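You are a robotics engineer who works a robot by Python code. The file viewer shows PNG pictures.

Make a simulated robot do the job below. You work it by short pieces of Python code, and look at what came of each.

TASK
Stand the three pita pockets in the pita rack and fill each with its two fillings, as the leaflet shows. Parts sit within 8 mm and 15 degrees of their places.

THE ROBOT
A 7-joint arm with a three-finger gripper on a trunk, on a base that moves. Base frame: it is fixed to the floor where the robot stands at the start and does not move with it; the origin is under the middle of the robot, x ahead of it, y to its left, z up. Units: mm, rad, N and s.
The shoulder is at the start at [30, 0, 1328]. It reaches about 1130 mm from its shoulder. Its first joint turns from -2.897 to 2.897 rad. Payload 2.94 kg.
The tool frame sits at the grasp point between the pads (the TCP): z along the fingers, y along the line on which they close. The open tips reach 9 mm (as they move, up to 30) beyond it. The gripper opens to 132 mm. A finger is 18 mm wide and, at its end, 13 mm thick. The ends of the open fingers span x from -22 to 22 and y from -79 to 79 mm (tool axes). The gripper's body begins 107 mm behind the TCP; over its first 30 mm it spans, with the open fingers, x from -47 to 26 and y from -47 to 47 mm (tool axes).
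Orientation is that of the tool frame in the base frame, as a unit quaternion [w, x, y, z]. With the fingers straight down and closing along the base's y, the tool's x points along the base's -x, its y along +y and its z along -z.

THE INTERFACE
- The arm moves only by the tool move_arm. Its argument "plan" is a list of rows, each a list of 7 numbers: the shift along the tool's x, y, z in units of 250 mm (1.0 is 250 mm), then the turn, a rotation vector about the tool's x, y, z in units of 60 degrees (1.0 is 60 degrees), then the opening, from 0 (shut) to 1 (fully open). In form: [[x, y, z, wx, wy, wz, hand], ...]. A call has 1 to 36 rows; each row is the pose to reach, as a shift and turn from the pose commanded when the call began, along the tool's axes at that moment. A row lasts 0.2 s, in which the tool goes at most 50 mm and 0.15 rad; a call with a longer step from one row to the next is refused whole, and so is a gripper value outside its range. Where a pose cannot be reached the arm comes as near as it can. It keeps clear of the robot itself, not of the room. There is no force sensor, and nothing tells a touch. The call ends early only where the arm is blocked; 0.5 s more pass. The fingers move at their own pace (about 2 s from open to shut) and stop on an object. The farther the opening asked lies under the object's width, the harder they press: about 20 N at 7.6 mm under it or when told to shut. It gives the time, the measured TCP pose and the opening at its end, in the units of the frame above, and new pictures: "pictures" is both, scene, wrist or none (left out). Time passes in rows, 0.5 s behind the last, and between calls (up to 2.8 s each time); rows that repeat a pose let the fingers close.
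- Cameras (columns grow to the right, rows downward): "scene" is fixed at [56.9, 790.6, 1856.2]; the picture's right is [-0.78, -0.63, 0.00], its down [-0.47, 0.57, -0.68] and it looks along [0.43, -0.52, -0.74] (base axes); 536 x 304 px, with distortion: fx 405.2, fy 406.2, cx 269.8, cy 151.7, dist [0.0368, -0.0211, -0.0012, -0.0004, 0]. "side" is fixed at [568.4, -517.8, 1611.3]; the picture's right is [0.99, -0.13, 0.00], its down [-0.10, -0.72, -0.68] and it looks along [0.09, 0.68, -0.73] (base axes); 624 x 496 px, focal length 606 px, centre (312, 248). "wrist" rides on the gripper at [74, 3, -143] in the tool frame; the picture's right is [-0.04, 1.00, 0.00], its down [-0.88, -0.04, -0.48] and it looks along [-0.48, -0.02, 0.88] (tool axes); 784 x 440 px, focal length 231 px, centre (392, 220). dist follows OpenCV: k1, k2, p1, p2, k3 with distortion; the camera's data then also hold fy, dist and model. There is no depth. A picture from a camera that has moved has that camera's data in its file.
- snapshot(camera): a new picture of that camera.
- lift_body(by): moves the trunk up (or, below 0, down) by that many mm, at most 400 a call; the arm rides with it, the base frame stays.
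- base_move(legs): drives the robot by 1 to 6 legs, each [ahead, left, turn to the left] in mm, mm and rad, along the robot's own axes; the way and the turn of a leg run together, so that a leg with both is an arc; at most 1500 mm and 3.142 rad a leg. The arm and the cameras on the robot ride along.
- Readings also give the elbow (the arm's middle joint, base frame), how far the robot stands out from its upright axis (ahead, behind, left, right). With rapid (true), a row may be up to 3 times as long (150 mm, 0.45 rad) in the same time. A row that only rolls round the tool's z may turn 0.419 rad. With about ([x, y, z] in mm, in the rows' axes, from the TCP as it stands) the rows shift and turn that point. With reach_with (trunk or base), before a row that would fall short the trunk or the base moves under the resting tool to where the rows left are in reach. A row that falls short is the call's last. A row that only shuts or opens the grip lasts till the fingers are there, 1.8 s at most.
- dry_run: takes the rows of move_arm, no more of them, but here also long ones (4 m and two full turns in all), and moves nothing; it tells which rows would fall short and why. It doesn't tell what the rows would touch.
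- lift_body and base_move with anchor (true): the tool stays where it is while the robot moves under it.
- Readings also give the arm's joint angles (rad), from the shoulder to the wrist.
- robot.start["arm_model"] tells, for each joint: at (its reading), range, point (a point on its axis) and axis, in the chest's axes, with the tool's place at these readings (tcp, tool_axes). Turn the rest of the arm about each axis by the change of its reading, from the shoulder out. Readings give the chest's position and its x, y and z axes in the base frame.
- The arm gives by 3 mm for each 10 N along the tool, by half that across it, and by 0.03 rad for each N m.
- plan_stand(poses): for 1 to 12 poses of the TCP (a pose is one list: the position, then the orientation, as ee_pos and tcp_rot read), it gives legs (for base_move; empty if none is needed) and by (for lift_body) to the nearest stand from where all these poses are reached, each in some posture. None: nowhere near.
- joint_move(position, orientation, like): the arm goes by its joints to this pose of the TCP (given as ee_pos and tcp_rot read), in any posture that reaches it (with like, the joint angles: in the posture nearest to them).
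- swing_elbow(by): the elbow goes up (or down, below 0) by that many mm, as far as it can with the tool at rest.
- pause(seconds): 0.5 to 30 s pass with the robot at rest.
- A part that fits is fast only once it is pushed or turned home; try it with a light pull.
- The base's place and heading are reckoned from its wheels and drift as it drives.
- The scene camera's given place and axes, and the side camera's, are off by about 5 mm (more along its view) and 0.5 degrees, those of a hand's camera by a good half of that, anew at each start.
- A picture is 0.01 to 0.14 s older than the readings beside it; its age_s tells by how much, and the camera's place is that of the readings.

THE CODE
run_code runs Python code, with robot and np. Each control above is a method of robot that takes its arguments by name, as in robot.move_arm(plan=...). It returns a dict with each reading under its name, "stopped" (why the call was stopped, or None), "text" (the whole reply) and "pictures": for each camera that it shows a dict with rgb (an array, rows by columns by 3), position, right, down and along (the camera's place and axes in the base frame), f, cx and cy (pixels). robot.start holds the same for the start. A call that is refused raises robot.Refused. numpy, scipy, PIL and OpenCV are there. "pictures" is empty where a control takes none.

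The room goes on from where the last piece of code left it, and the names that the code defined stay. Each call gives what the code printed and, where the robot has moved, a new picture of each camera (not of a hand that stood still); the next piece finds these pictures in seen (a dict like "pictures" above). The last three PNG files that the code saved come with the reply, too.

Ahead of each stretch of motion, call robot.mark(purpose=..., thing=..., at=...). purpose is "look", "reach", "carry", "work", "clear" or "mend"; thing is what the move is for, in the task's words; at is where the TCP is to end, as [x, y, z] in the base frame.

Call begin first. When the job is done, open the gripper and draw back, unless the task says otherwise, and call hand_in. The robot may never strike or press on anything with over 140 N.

Request:
begin()

```text
The code runs in /workdir/runs/start0.
time_s: 0.0
ee_pos: [461.2, -275.3, 1120.5]
tcp_rot: [-0.001, -0.001, 1.0, 0.001]
finger_gap: 131.8
joint angles: [0.571, 0.197, 0.497, 1.785, 0.002, 0.658, -0.572]
elbow: [217.2, -116.1, 1692.3]
trunk travel left (down, up): [-392.0, 148.0]
robot x, y, heading: [1.3, 1.6, -0.004]
stands out: [527.0, 270.0, 271.0, 363.0]
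chest position: [3.9, -1.0, 1327.2]
chest axes: [[1.0, 0.0, -0.0037], [0.0, 1.0, 0.0011], [0.0037, -0.0011, 1.0]]
at 0 s; pictures: scene, wrist, side
```

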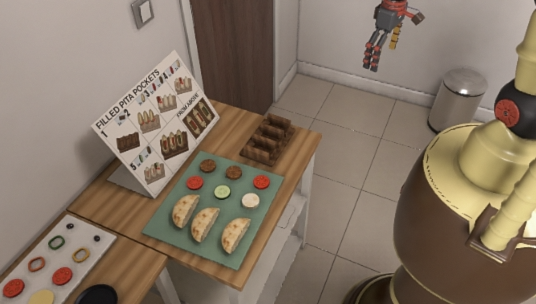

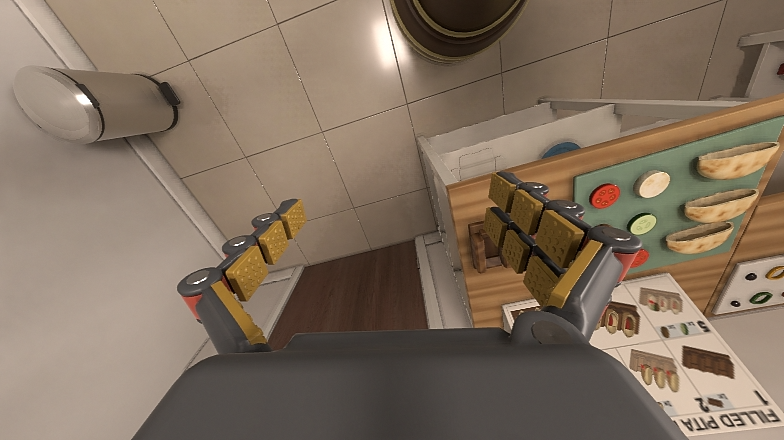

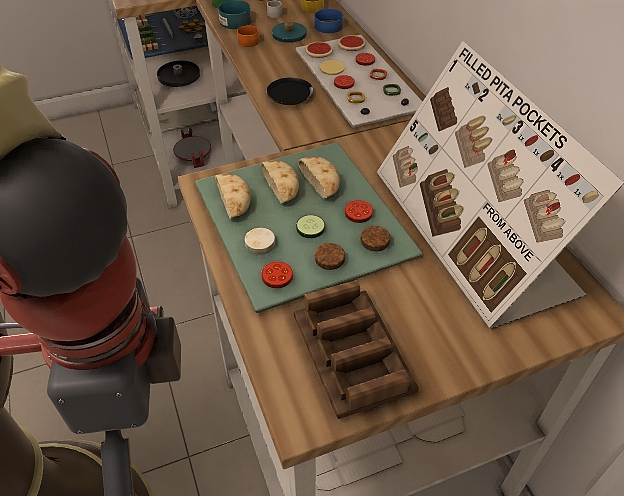

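```python
from PIL import Image
import cv2
print(robot.start.keys())
for k,v in robot.start.items():
    if k not in('pictures','text'): print(k,v)
P=robot.start['pictures']
for k,v in P.items():
    print(k,{a:(b if a!='rgb' else b.shape) for a,b in v.items()})
def crop(p,box,s,name):
    im=Image.fromarray(p['rgb']).crop(box)
    im=im.resize((int(im.width*s),int(im.height*s)),Image.BICUBIC)
    im.save(name)
crop(P['side'],(370,30,624,340),4,'a.png')
crop(P['scene'],(80,40,240,210),7,'b.png')
crop(P['side'],(180,130,440,430),4,'c.png')
```

```text
dict_keys(['stopped', 'text', 'time_s', 'ee_pos', 'tcp_rot', 'finger_gap', 'joint angles', 'elbow', 'trunk travel left (down, up)', 'robot x, y, heading', 'stands out', 'chest position', 'chest axes', 'pictures', 'arm_model'])
stopped None
time_s 0.0
ee_pos [461.2, -275.3, 1120.5]
tcp_rot [-0.001, -0.001, 1.0, 0.001]
finger_gap 131.8
joint angles [0.571, 0.197, 0.497, 1.785, 0.002, 0.658, -0.572]
elbow [217.2, -116.1, 1692.3]
trunk travel left (down, up) [-392.0, 148.0]
robot x, y, heading [1.3, 1.6, -0.004]
stands out [527.0, 270.0, 271.0, 363.0]
chest position [3.9, -1.0, 1327.2]
chest axes [[1.0, 0.0, -0.0037], [0.0, 1.0, 0.0011], [0.0037, -0.0011, 1.0]]
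arm_model {'at': [0.57055, 0.19792, 0.49812, 1.78547, 0.00209, 0.65781, -0.57212], 'range': [[-2.86234, 2.86234], [-1.46608, 2.05949], [-0.45379, 1.65806], [0.03491, 2.56563], [-2.86234, 2.86234], [-2.00713, 2.00713], [-3.00197, 3.00197]], 'point': [[25.7, 1.3, -176.8], [25.0, 1.5, 1.2], [61.2, -22.0, 220.6], [208.2, -116.5, 366.2], [304.3, -178.1, 287.7], [450.0, -271.3, 66.6], [450.4, -271.4, -3.4]], 'axis': [[0.0037, -0.0011, -1.0], [0.5401, 0.8416, 0.0011], [0.5401, 0.8416, 0.0011], [0.5401, 0.8416, 0.0011], [0.519, -0.332, -0.7876], [0.5414, 0.8407, 0.0024], [0.0064, -0.0013, -1.0]], 'slides': [False, False, False, False, False, False, False], 'tcp': [451.7, -271.7, -201.4], 'tool_axes': [[-1.0, 0.0, -0.0064], [0.0, 1.0, -0.0013], [0.0064, -0.0013, -1.0]]}
scene {'position': array([  56.9,  790.6, 1856.2]), 'right': array([-0.7753, -0.6316,  0.    ]), 'down': array([-0.4654,  0.5713, -0.676 ]), 'along': array([ 0.427 , -0.5241, -0.7369]), 'f': 405.2, 'cx': 269.8, 'cy': 151.7, 'fy': 406.2, 'dist': array([ 0.0368, -0.0211, -0.0012, -0.0004,  0.    ]), 'model': 'radial', 'age_s': 0.073, 'rgb': (304, 536, 3)}
wrist {'position': array([ 386. , -270.7, 1264.1]), 'right': array([4.350e-02, 9.991e-01, 1.000e-04]), 'down': array([ 0.8788, -0.0384,  0.4757]), 'along': array([ 0.4753, -0.0206, -0.8796]), 'f': 231.1, 'cx': 392.0, 'cy': 220.0, 'age_s': 0.065, 'rgb': (440, 784, 3)}
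side {'position': array([ 568.4, -517.8, 1611.3]), 'right': array([ 0.9913, -0.1314,  0.    ]), 'down': array([-0.0959, -0.7239, -0.6832]), 'along': array([ 0.0897,  0.6773, -0.7303]), 'f': 605.9, 'cx': 312.0, 'cy': 248.0, 'age_s': 0.08, 'rgb': (496, 624, 3)}
at 0 s; pictures: a.png, b.png, c.png
```

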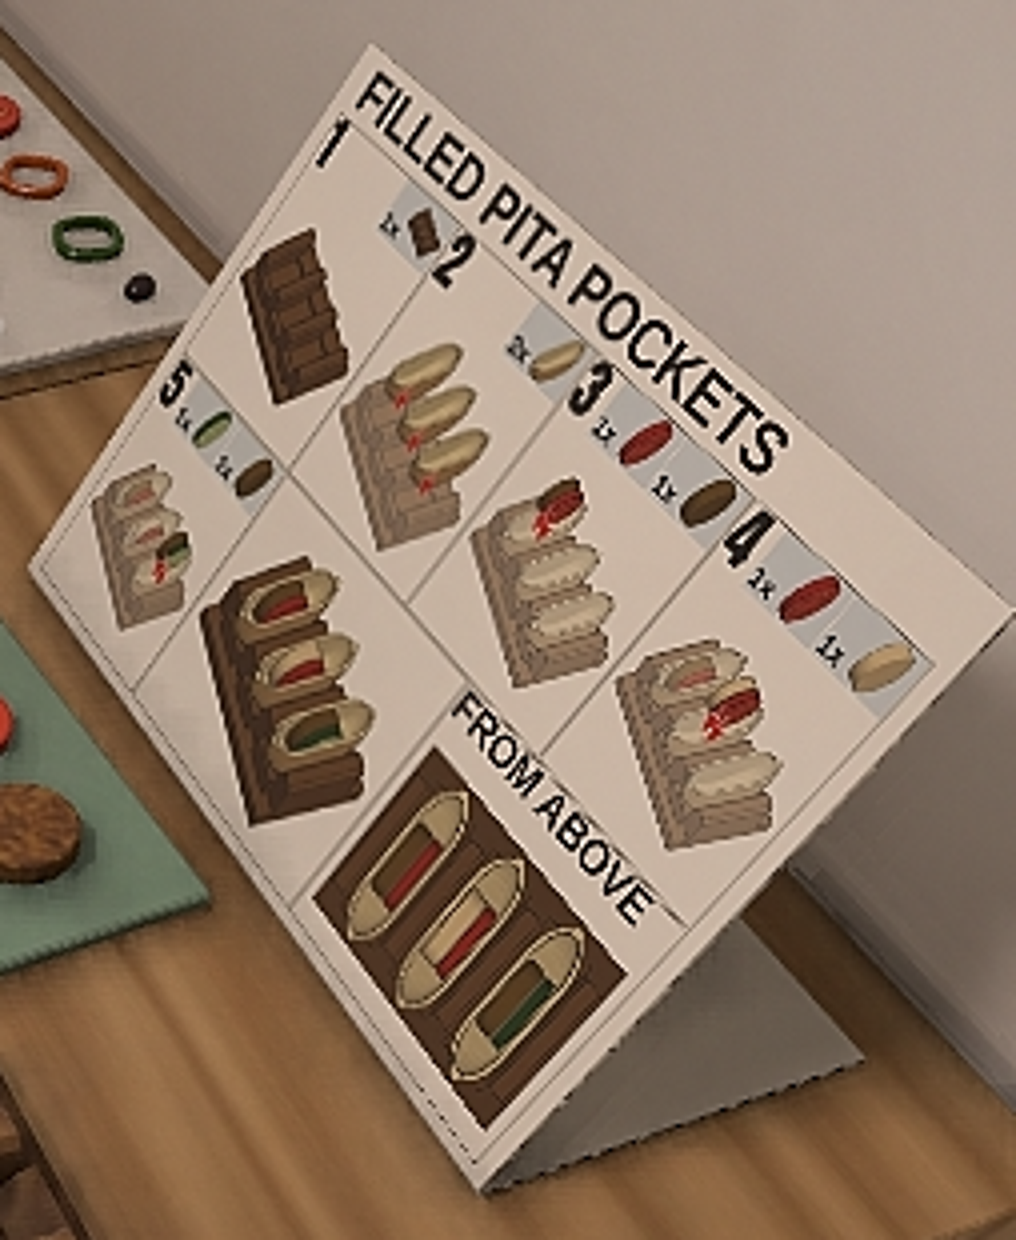

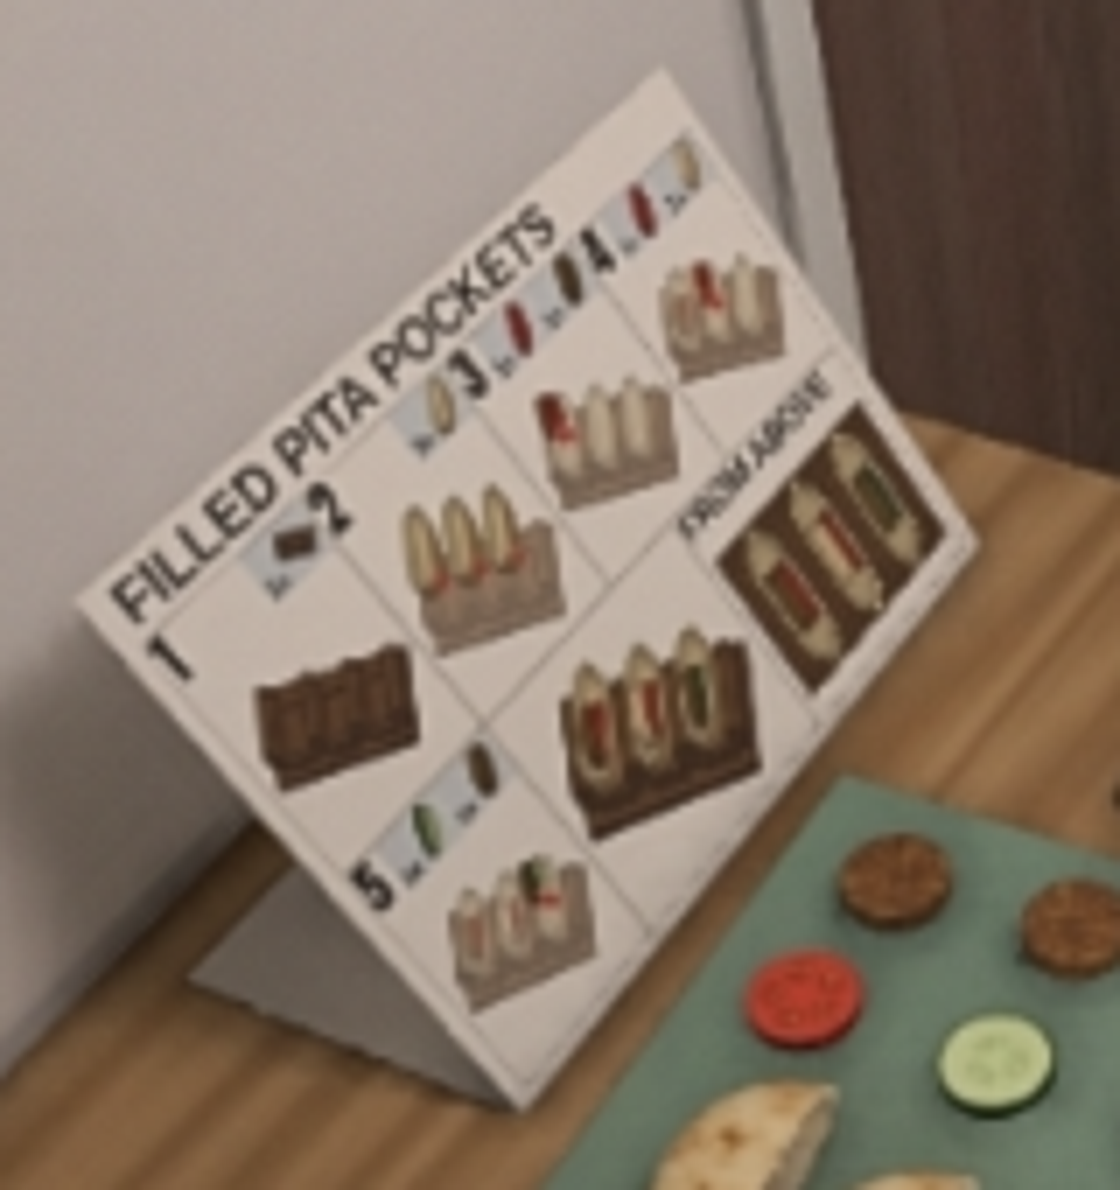

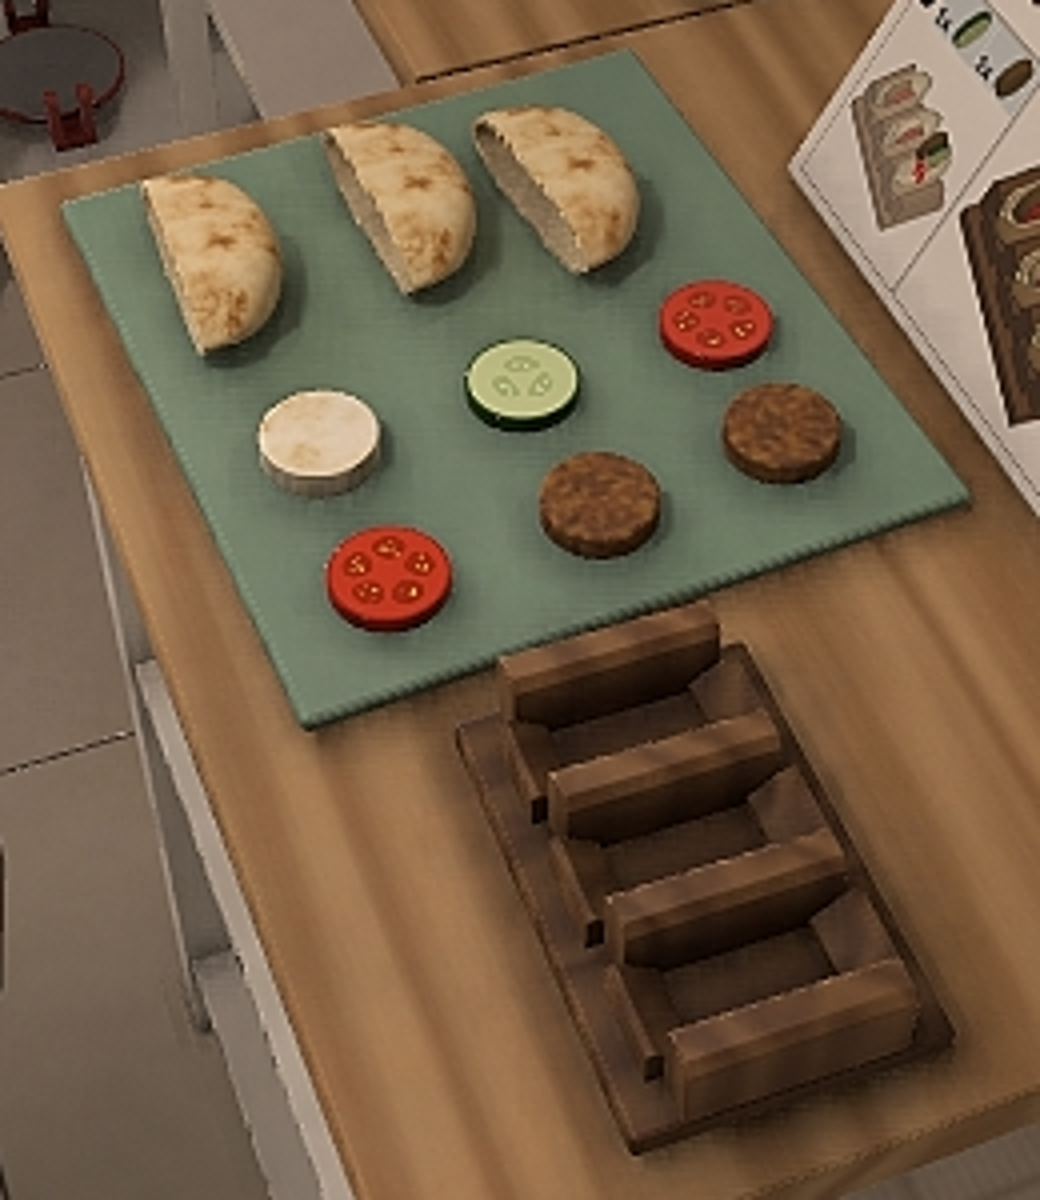

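```python
def avg(cam,n=8):
    L=[]
    for i in range(n):
        r=robot.snapshot(camera=cam); p=r['pictures'][cam]; L.append(p['rgb'].astype(float))
    q=dict(p); q['rgb']=np.clip(np.mean(L,0)+.5,0,255).astype(np.uint8); return q
S0=avg('side'); C0=avg('scene'); W0=avg('wrist')
src=np.float32([[370+371/4,30+44/4],[370+1020/4,30+612/4],[370+483/4,30+1192/4],[370+28/4,30+568/4]])-0.5
dst=np.float32([[0,0],[1500,0],[1500,1060],[0,1060]])
H=cv2.getPerspectiveTransform(src,dst)
Image.fromarray(cv2.warpPerspective(S0['rgb'],H,(1500,1060),flags=cv2.INTER_CUBIC)).save('a.png')
crop(W0,(440,100,784,440),4,'b.png')
crop(C0,(130,95,330,295),6,'c.png')
```

```text
at 0 s; pictures: a.png, b.png, c.png
```

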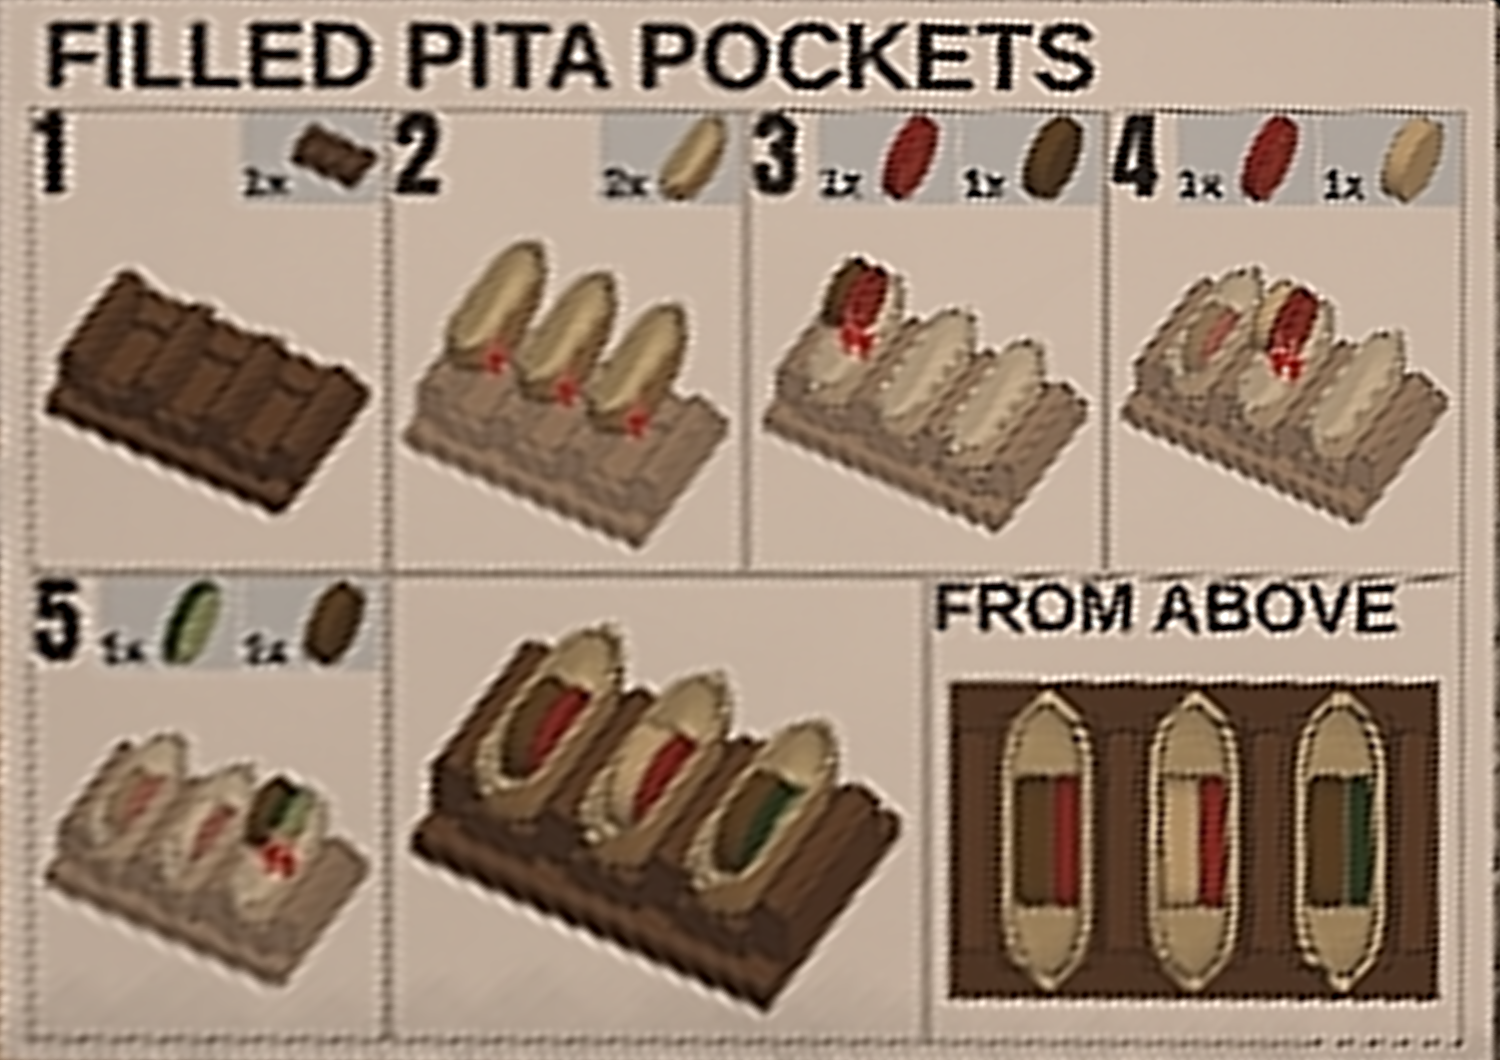

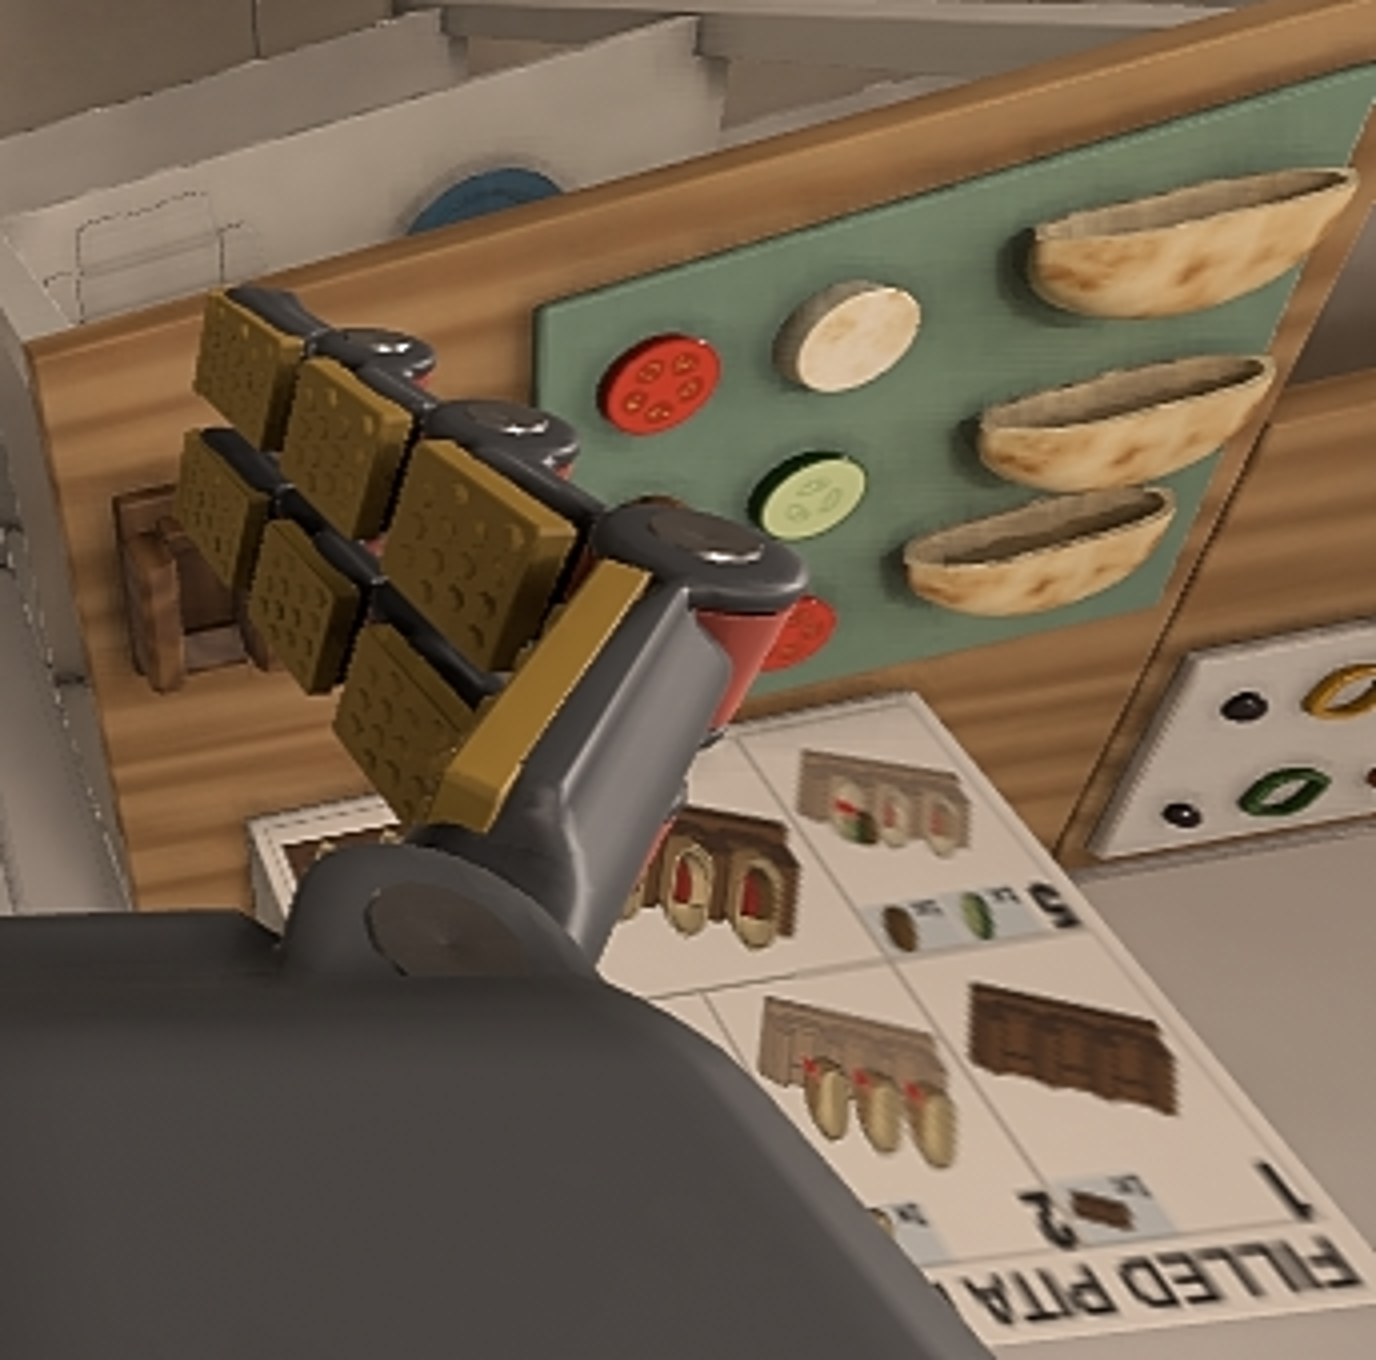

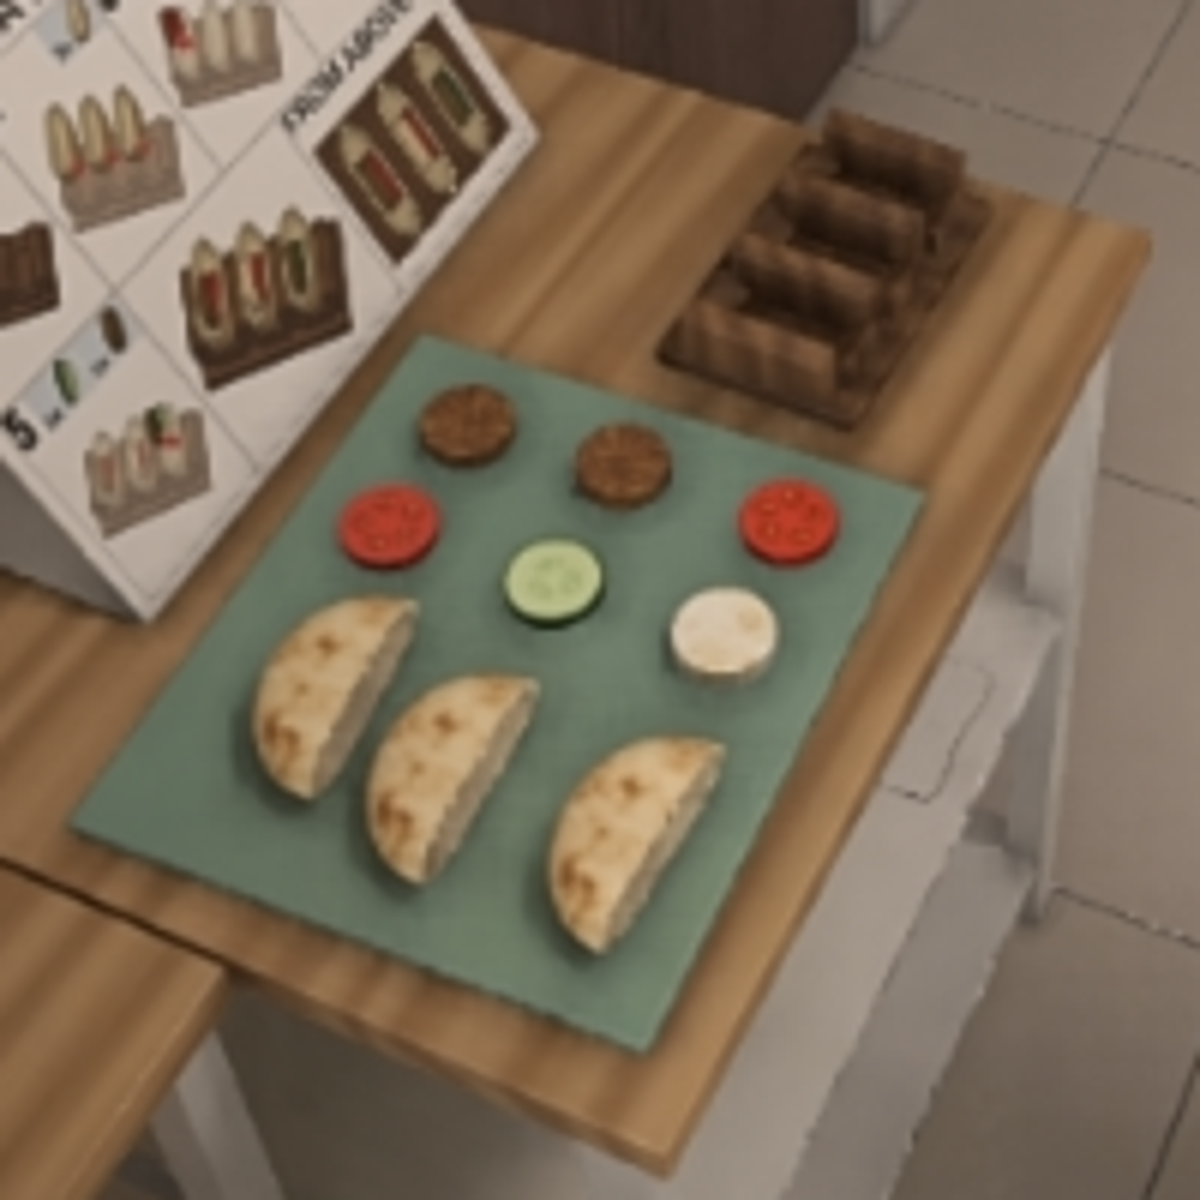

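```python
from scipy.spatial.transform import Rotation as Rot
from scipy.optimize import least_squares
def camR(p):
    M=np.array([p['right'],p['down'],p['along']],float)
    u,_,vt=np.linalg.svd(M); return u@vt
def Kd(p):
    K=np.array([[p['f'],0,p['cx']],[0,p.get('fy',p['f']),p['cy']],[0,0,1.]])
    return K,np.array(p.get('dist',np.zeros(5)),float)
# continuous pixel coords: pixel i covers [i,i+1]
def proj(p,X):
    X=np.atleast_2d(np.array(X,float)); c=(X-p['position'])@camR(p).T
    K,d=Kd(p); x=c[:,0]/c[:,2]; y=c[:,1]/c[:,2]; r2=x*x+y*y
    k=1+d[0]*r2+d[1]*r2**2+d[4]*r2**3
    xd=x*k+2*d[2]*x*y+d[3]*(r2+2*x*x); yd=y*k+d[2]*(r2+2*y*y)+2*d[3]*x*y
    return np.stack([K[0,0]*xd+K[0,2],K[1,1]*yd+K[1,2]],1)
def ray(p,uv):
    K,d=Kd(p); n=cv2.undistortPoints(np.array([[uv]],float),K,d)[0,0]
    v=camR(p).T@np.array([n[0],n[1],1]); return v/np.linalg.norm(v)
def onz(p,uv,z):
    v=ray(p,uv); return p['position']+v*(z-p['position'][2])/v[2]
def tri(obs):
    A=np.zeros((3,3));b=np.zeros(3)
    for p,uv in obs:
        v=ray(p,uv); M=np.eye(3)-np.outer(v,v); A+=M;b+=M@p['position']
    X=np.linalg.solve(A,b)
    return X,[np.round(proj(p,X)[0]-uv,1) for p,uv in obs]
s=lambda x,y:np.array([180+x/4,130+y/4]); c=lambda x,y:np.array([130+x/6,95+y/6]); w=lambda x,y:np.array([440+x/4,100+y/4])
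pts={'tom1':[s(389,573),c(789,518),w(661,384)],
'cheese':[s(320,434),c(724,630),w(856,337)],
'cuc':[s(522,378),c(553,578),w(814,497)],
'tom2':[s(716,318),c(388,522),None],
'fal1':[s(600,496),c(623,460),None],
'fal2':[s(782,424),c(467,421),None],
'matA':[s(304,720),c(925,492),w(538,306)],
'matB':[s(968,495),c(424,336),None],
'matC':[s(632,50),c(72,824),w(1160,605)],
'matD':[s(62,203),c(645,1048),None],
'p1a':[s(200,352),c(724,746),w(1034,232)],
'p1b':[s(142,182),c(600,953),w(1356,175)],
'p2a':[s(408,293),c(539,682),w(981,420)],
'p2b':[s(326,132),c(421,884),w(1273,360)],
'p3a':[s(580,272),c(417,602),w(906,550)],
'p3b':[s(474,125),c(311,798),w(1173,492)],
'rackA':[s(457,730),c(853,418),None],
'rackB':[s(740,645),c(658,350),None],
'rackD':[s(634,1143),c(992,202),w(114,497)],
}
for k,v in pts.items():
    X,e=tri([(p,uv) for p,uv in zip([S0,C0,W0],v) if uv is not None]); print(k,X.round(1),e)
```

```text
tom1 [596.5 169.5 813.9] [array([-1.3,  0.4]), array([0.3, 0.6]), array([-0.2,  2.1])]
cheese [572.2 251.3 820.1] [array([-1.6,  0.3]), array([0.3, 0.6]), array([-0.6,  2.4])]
cuc [668.6 280.5 814.7] [array([-1.4,  0.3]), array([0.1, 0.5]), array([-0.5,  1.7])]
tom2 [767.4 308.3 814.6] [array([-0.6,  0.4]), array([-0.4, -0.2])]
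fal1 [694.8 198.  818.9] [array([-0.4,  0.2]), array([-0.2, -0.1])]
fal2 [783.5 231.7 817.8] [array([-0.7,  0.5]), array([-0.4, -0.2])]
matA [554.7 101.2 803.3] [array([-1. ,  1.2]), array([0.5, 0.6]), array([0.7, 2.3])]
matB [862.1 191.9 801.2] [array([-0.9,  0.6]), array([-0.4, -0.3])]
matC [759.  534.5 804.8] [array([-2.7,  0.2]), array([-1. , -0.5]), array([-2.1,  0.8])]
matD [456.3 444.  806.7] [array([-0.6,  0.3]), array([-0.4, -0.2])]
p1a [521.7 306.6 824.5] [array([-1. ,  0.6]), array([0.8, 1. ]), array([0. , 3.1])]
p1b [496.6 429.6 827.8] [array([-1.7,  0.4]), array([-0.6, -0.2]), array([-1.1,  1.1])]
p2a [621.4 336.9 823. ] [array([-1.2,  0.2]), array([0.6, 0.9]), array([-0.6,  2.5])]
p2b [588.7 456.9 827. ] [array([-2.5,  0.7]), array([-0.9, -0.3]), array([-1.3,  1.4])]
p3a [704.9 341.3 822.5] [array([-1.4,  0.2]), array([0.7, 1.2]), array([-0.5,  3. ])]
p3b [665.  456.8 825.4] [array([-2.2, -0. ]), array([-0.7, -0.2]), array([-2. ,  0.9])]
rackA [619.4  86.6 808.3] [array([ 0.3, -0.2]), array([0.2, 0.1])]
rackB [743.  116.5 806.2] [array([-0.3,  0.2]), array([-0.2, -0.1])]
rackD [ 660.7 -105.2  803.6] [array([-0.7,  0.9]), array([0.8, 1.1]), array([0.4, 2.7])]
at 0 s; pictures: none, as the robot has not moved
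```

```python
def crop(p,box,s,name=None,grid=0,gain=1.0):
    from PIL import ImageDraw
    a=p['rgb'] if gain==1 else np.clip(255*(p['rgb']/255.)**(1/gain),0,255).astype(np.uint8)
    im=Image.fromarray(a).crop(box)
    im=im.resize((int(im.width*s),int(im.height*s)),Image.BICUBIC)
    if grid:
        d=ImageDraw.Draw(im)
        for x in range((box[0]//grid+1)*grid,box[2],grid):
            d.line([((x-box[0])*s,0),((x-box[0])*s,8)],fill='cyan'); d.text(((x-box[0])*s+2,8),str(x),fill='cyan')
        for y in range((box[1]//grid+1)*grid,box[3],grid):
            d.line([(0,(y-box[1])*s),(8,(y-box[1])*s)],fill='cyan'); d.text((10,(y-box[1])*s-4),str(y),fill='cyan')
    if name: im.save(name)
    return im
crop(S0,(205,145,355,230),10,'a.png',10)
crop(S0,(285,270,425,425),8,'b.png',10,1.5)
crop(C0,(345,0,435,80),12,'c.png',10,1.3)
```

```text
at 0 s; pictures: a.png, b.png, c.png
```

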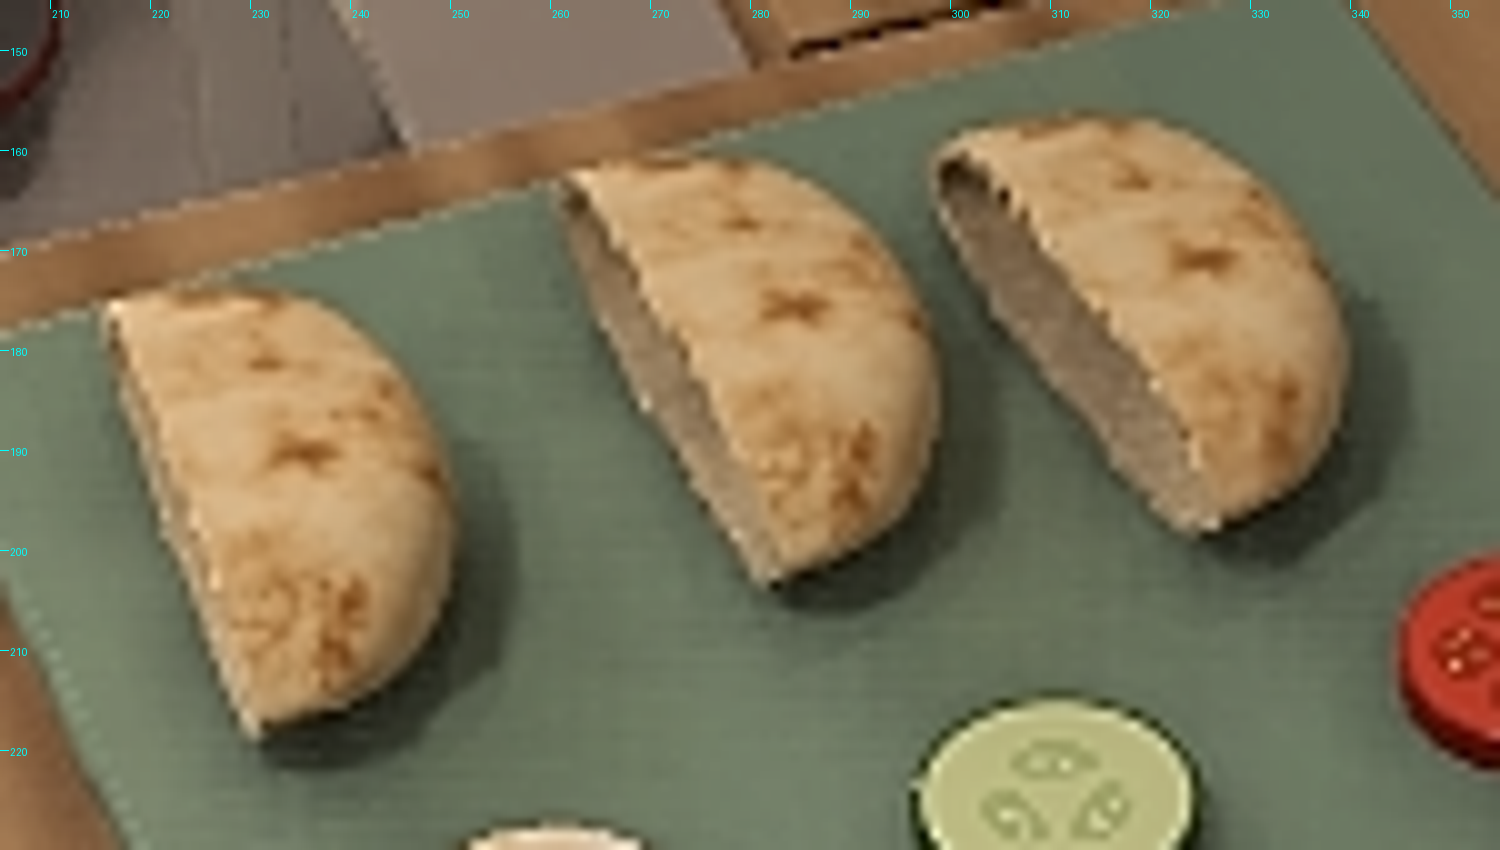

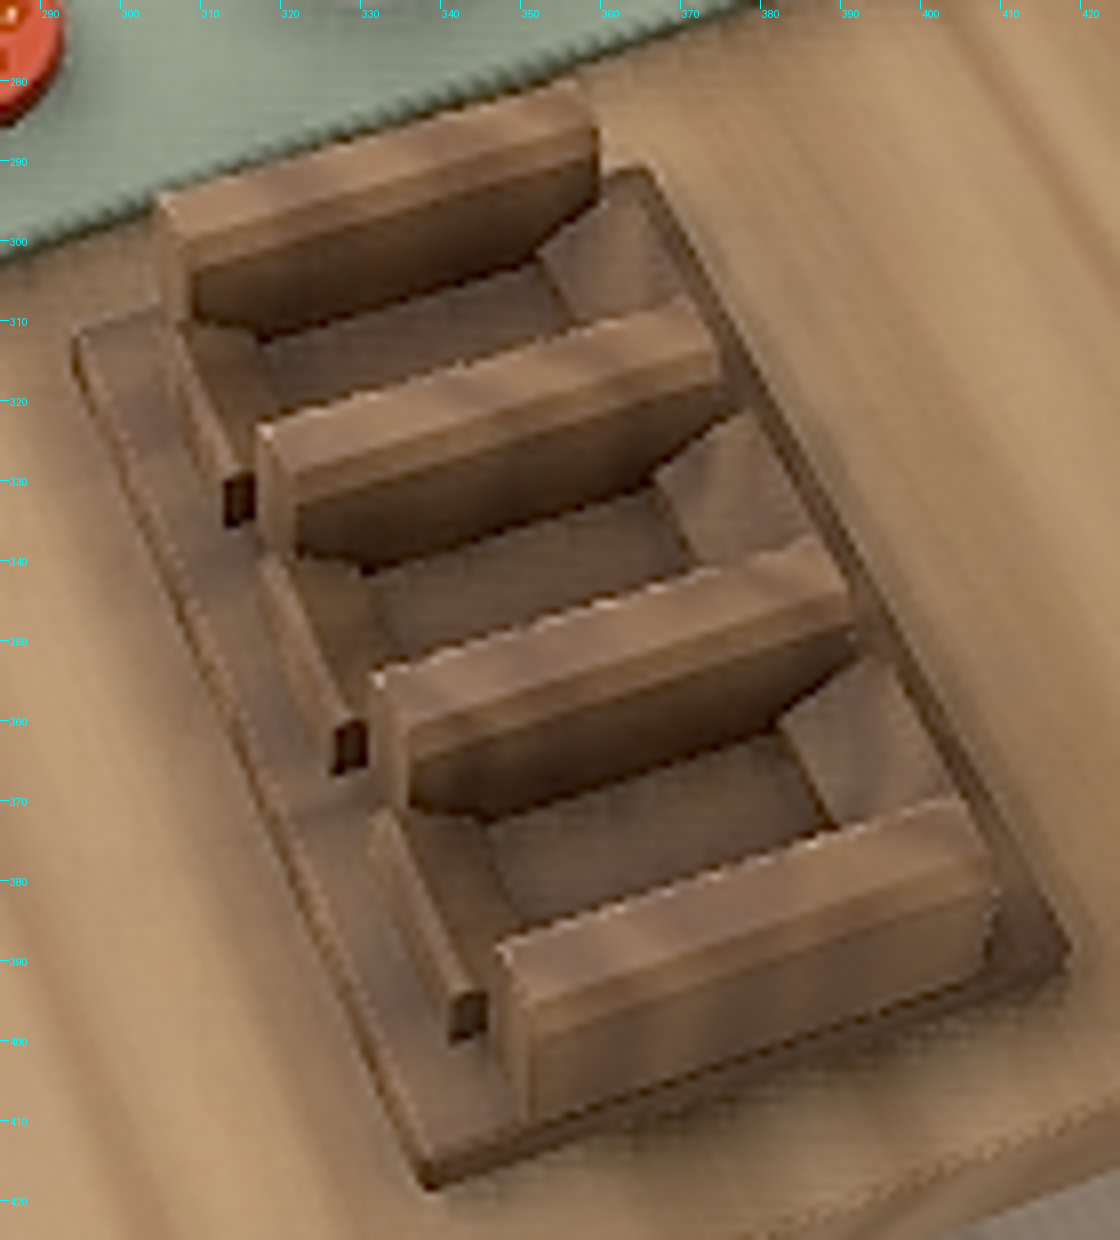

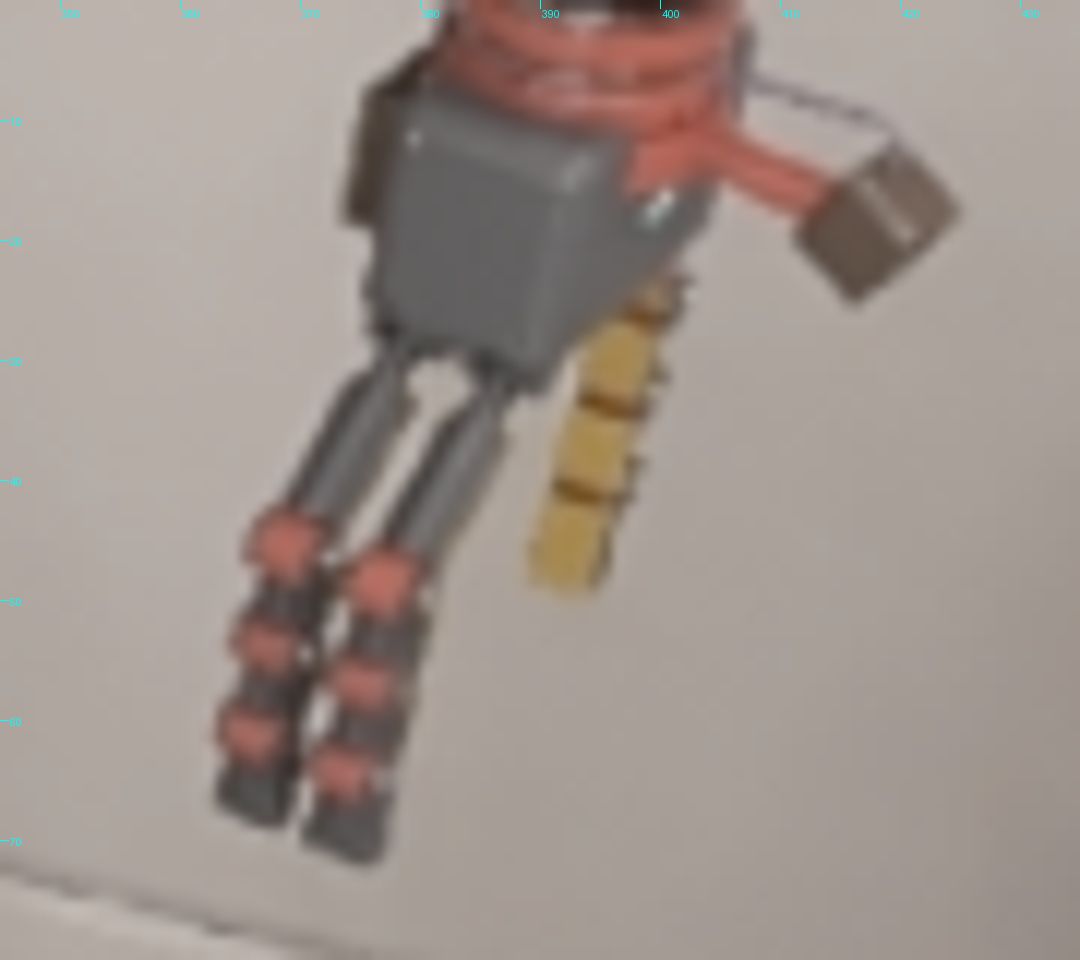

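```python
crop(W0,(165,185,325,360),7,'a.png',10,1.3)
crop(W0,(470,160,660,350),6.5,'b.png',10,1.3)
crop(C0,(232,105,305,175),14,'c.png',10,1.7)
def qR(q): return Rot.from_quat([q[1],q[2],q[3],q[0]]).as_matrix()
def Rq(R):
    q=Rot.from_matrix(R).as_quat(); return [q[3],q[0],q[1],q[2]]
R0=qR(robot.start['tcp_rot']); p0=np.array(robot.start['ee_pos'])
WT={'position':R0.T@(W0['position']-p0),'right':R0.T@W0['right'],'down':R0.T@W0['down'],'along':R0.T@W0['along'],'f':W0['f'],'cx':392.,'cy':220.}
print(WT)
for X in [(9,-66,9),(-9,-66,9),(22,66,9),(4,66,9),(-4,66,9),(-22,66,9),(0,0,0)]:
    print(X,proj(WT,X).round(1))
```

```text
{'position': array([  75.47740197,    5.03771709, -143.43968488]), 'right': array([-0.04549982,  0.99900929,  0.00180911]), 'down': array([-0.87776916, -0.03920333, -0.47753417]), 'along': array([-0.47701429, -0.02331052,  0.87860378]), 'f': 231.1, 'cx': 392.0, 'cy': 220.0}
(9, -66, 9) [[298.5 203.9]]
(-9, -66, 9) [[304.2 225.4]]
(22, 66, 9) [[485.  178.7]]
(4, 66, 9) [[481.4 202.7]]
(-4, 66, 9) [[479.9 212.6]]
(-22, 66, 9) [[476.7 233.4]]
(0, 0, 0) [[390.1 217.1]]
at 0 s; pictures: a.png, b.png, c.png
```

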